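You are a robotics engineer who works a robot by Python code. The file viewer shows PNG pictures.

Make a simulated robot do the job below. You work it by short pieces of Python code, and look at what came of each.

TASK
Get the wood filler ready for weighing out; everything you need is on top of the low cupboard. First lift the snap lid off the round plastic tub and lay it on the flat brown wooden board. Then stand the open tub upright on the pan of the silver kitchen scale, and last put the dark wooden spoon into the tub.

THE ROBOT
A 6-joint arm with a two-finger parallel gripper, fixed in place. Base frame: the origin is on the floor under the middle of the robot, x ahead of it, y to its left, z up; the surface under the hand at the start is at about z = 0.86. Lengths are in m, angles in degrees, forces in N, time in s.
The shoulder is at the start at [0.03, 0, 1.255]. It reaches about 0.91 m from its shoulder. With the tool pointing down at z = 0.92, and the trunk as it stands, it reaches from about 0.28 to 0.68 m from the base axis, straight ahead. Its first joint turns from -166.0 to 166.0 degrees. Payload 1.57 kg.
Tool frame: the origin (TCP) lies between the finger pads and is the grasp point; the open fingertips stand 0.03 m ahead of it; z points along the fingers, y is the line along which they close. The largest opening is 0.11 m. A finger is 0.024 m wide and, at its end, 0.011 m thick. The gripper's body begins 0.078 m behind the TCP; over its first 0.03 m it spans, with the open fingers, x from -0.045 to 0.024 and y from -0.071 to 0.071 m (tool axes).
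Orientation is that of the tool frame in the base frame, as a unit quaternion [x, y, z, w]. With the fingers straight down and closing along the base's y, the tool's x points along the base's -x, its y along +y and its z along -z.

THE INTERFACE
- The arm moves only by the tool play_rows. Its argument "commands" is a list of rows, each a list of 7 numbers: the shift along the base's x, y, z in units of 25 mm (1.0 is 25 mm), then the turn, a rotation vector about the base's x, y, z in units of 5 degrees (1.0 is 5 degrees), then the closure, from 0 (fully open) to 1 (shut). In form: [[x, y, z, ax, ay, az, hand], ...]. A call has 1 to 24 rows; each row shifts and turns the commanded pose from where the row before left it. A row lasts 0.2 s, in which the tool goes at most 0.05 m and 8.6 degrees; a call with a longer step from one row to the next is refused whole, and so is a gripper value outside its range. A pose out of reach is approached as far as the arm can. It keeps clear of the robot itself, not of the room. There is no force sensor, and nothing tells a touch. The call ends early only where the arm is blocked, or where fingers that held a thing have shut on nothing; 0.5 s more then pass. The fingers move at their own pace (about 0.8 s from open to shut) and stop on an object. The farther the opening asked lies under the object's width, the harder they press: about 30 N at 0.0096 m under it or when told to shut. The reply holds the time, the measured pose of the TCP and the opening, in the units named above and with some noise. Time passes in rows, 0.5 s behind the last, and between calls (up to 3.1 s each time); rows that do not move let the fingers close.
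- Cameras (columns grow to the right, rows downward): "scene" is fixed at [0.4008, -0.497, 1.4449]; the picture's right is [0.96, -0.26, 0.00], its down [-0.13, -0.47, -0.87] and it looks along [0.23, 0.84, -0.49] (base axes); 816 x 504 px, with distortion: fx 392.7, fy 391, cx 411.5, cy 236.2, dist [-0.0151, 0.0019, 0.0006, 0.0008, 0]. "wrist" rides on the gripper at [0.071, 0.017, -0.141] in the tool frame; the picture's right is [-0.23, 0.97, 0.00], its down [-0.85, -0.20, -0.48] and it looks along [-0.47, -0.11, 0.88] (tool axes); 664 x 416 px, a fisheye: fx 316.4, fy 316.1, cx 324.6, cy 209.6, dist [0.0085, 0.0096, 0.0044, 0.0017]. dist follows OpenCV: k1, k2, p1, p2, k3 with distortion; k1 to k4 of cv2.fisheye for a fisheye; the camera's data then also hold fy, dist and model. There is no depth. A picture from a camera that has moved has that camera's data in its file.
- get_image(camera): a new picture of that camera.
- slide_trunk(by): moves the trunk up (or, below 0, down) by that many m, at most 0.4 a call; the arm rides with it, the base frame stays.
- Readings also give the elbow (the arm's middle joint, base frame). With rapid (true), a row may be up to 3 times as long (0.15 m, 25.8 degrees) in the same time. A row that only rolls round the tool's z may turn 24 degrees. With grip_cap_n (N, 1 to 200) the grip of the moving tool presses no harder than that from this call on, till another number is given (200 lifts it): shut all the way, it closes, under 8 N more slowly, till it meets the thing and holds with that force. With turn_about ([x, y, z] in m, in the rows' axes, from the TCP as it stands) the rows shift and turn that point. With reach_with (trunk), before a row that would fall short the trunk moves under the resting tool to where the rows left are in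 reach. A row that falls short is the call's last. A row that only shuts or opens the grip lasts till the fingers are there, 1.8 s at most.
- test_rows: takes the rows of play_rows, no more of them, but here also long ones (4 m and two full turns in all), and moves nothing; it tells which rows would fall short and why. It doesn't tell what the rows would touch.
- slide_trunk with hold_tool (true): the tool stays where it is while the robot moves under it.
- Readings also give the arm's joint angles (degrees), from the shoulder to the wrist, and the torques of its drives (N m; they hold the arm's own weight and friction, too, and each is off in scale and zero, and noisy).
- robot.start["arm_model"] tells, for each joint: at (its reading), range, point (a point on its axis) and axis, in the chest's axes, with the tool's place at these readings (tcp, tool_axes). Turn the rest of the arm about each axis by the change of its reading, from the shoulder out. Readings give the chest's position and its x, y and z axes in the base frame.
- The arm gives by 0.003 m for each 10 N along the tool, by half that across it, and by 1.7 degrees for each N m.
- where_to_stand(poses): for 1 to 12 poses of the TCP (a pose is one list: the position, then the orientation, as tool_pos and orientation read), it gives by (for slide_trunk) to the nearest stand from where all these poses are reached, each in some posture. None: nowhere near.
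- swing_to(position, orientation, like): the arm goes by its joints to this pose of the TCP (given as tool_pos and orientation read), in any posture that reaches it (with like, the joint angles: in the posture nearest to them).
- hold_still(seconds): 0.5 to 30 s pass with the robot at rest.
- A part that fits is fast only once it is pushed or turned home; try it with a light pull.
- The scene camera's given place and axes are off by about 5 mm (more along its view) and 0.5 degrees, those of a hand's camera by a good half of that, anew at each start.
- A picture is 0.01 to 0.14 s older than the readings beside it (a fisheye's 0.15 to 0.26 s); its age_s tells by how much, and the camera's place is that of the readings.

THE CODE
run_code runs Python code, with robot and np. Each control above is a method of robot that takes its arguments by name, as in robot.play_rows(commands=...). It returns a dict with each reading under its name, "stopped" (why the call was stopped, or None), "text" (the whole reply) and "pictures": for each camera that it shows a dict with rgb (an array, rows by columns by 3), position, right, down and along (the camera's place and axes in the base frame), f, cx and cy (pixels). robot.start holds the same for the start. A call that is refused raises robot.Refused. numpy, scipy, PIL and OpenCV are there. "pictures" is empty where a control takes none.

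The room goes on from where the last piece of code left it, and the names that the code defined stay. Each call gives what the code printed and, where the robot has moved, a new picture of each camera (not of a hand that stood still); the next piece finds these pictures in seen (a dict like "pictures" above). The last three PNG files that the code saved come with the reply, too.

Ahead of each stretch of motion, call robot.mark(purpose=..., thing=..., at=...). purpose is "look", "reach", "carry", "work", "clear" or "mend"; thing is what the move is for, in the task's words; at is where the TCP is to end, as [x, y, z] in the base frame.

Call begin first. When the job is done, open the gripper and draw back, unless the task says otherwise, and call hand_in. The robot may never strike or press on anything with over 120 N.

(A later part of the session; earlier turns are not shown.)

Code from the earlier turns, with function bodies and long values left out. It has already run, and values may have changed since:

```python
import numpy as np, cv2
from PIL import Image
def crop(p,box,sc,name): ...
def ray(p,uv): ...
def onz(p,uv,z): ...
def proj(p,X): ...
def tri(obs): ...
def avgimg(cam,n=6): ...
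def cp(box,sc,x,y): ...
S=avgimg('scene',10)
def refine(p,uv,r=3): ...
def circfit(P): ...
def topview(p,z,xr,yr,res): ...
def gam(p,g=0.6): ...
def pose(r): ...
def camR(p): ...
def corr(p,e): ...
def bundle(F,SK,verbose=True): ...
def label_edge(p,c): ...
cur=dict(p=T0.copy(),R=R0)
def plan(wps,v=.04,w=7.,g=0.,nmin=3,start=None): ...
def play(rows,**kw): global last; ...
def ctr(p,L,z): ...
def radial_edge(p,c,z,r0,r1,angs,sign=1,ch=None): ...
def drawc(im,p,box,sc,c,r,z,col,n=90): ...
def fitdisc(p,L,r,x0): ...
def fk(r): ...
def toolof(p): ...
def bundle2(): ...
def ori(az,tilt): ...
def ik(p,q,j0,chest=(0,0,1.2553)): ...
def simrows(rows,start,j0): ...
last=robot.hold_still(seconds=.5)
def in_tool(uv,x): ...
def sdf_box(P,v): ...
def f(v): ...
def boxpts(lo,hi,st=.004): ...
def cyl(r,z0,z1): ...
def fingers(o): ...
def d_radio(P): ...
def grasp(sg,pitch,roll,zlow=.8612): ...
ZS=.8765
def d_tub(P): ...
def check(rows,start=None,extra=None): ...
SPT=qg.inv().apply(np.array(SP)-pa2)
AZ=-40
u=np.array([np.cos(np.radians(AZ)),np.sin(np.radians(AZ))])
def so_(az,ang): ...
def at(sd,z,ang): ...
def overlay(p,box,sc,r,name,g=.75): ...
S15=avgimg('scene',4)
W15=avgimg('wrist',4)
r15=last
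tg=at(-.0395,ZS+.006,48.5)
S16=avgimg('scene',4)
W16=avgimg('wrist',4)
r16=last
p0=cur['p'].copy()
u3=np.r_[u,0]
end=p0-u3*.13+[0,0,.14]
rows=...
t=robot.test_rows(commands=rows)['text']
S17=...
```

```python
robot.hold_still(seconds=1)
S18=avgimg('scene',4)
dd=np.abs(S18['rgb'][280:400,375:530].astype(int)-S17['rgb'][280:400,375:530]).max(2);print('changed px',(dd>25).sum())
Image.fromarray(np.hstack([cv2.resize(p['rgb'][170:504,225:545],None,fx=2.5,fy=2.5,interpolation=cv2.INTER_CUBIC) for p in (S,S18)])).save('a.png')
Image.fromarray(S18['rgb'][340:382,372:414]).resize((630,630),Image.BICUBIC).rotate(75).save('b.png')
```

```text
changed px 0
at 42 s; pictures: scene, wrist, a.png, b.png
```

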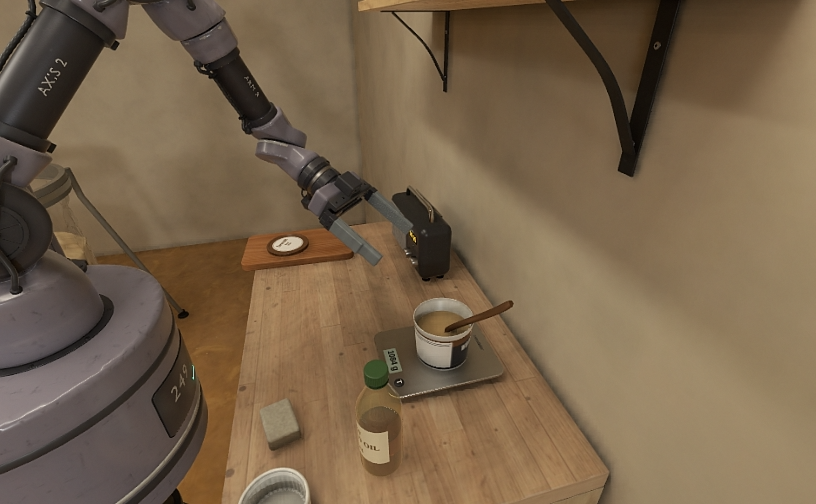

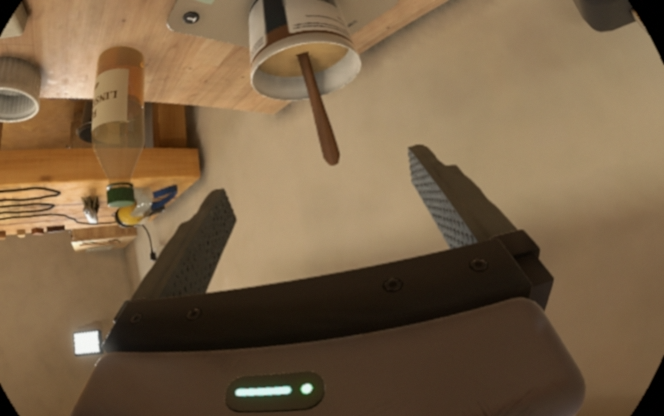

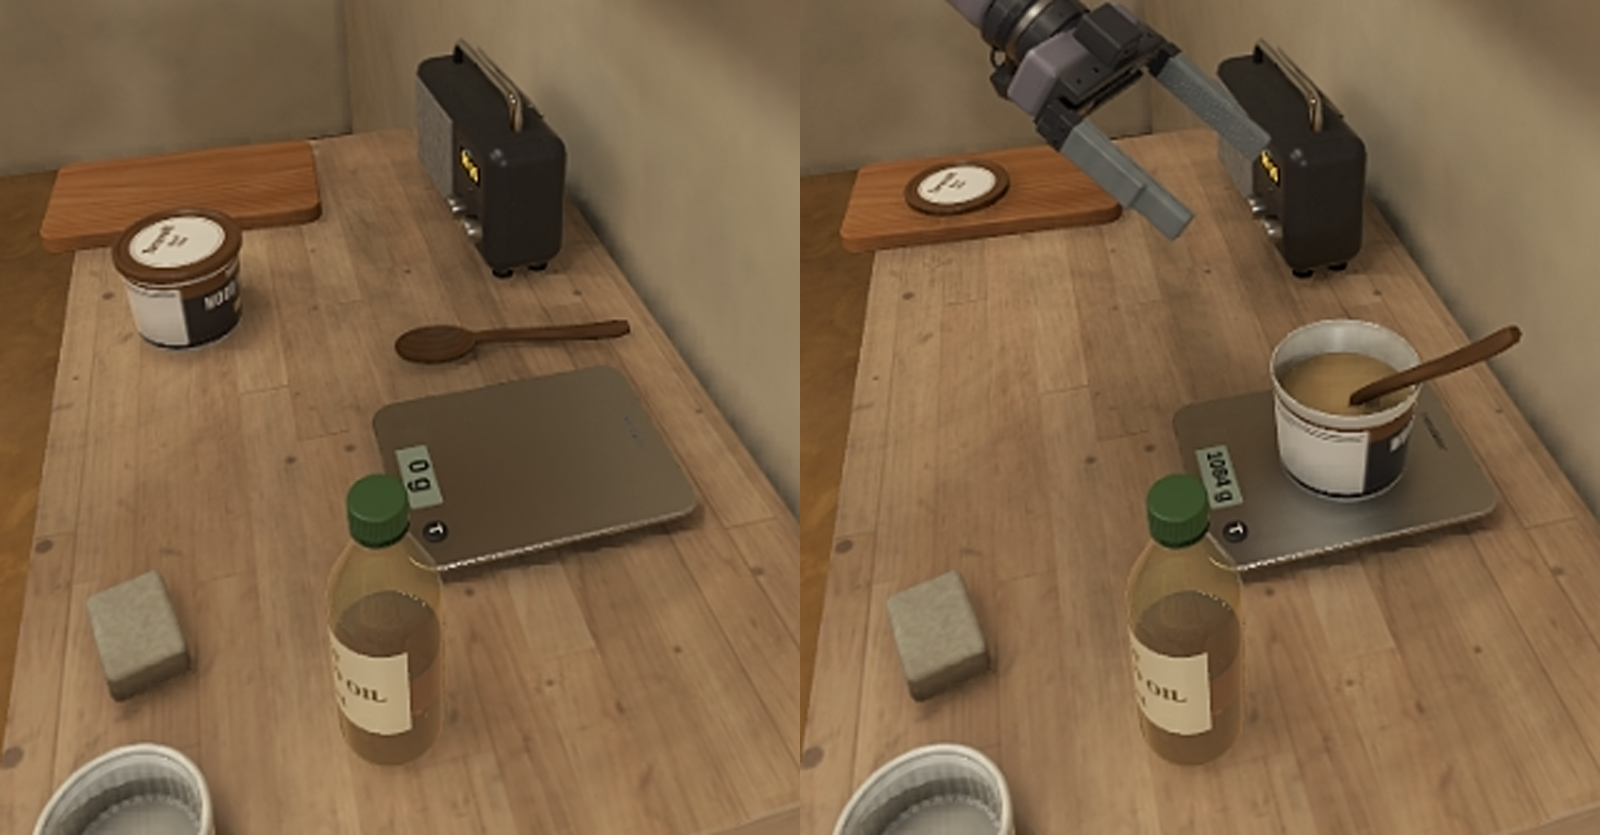

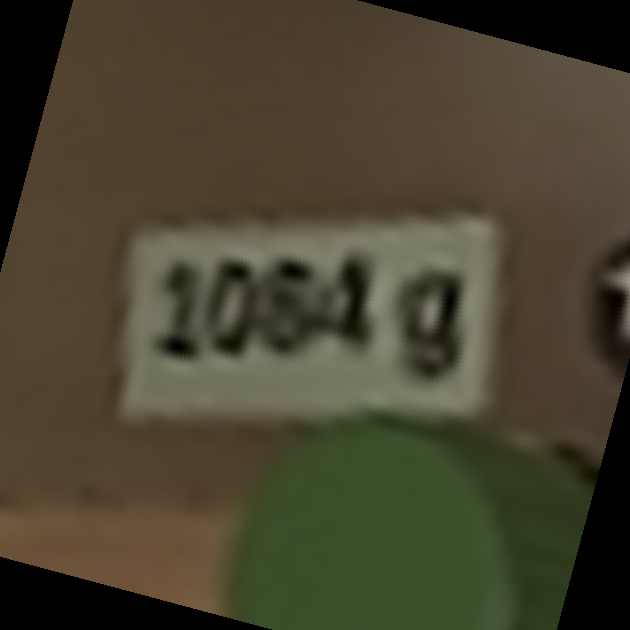

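Request:
hand_in()

```text
Handed in.
```

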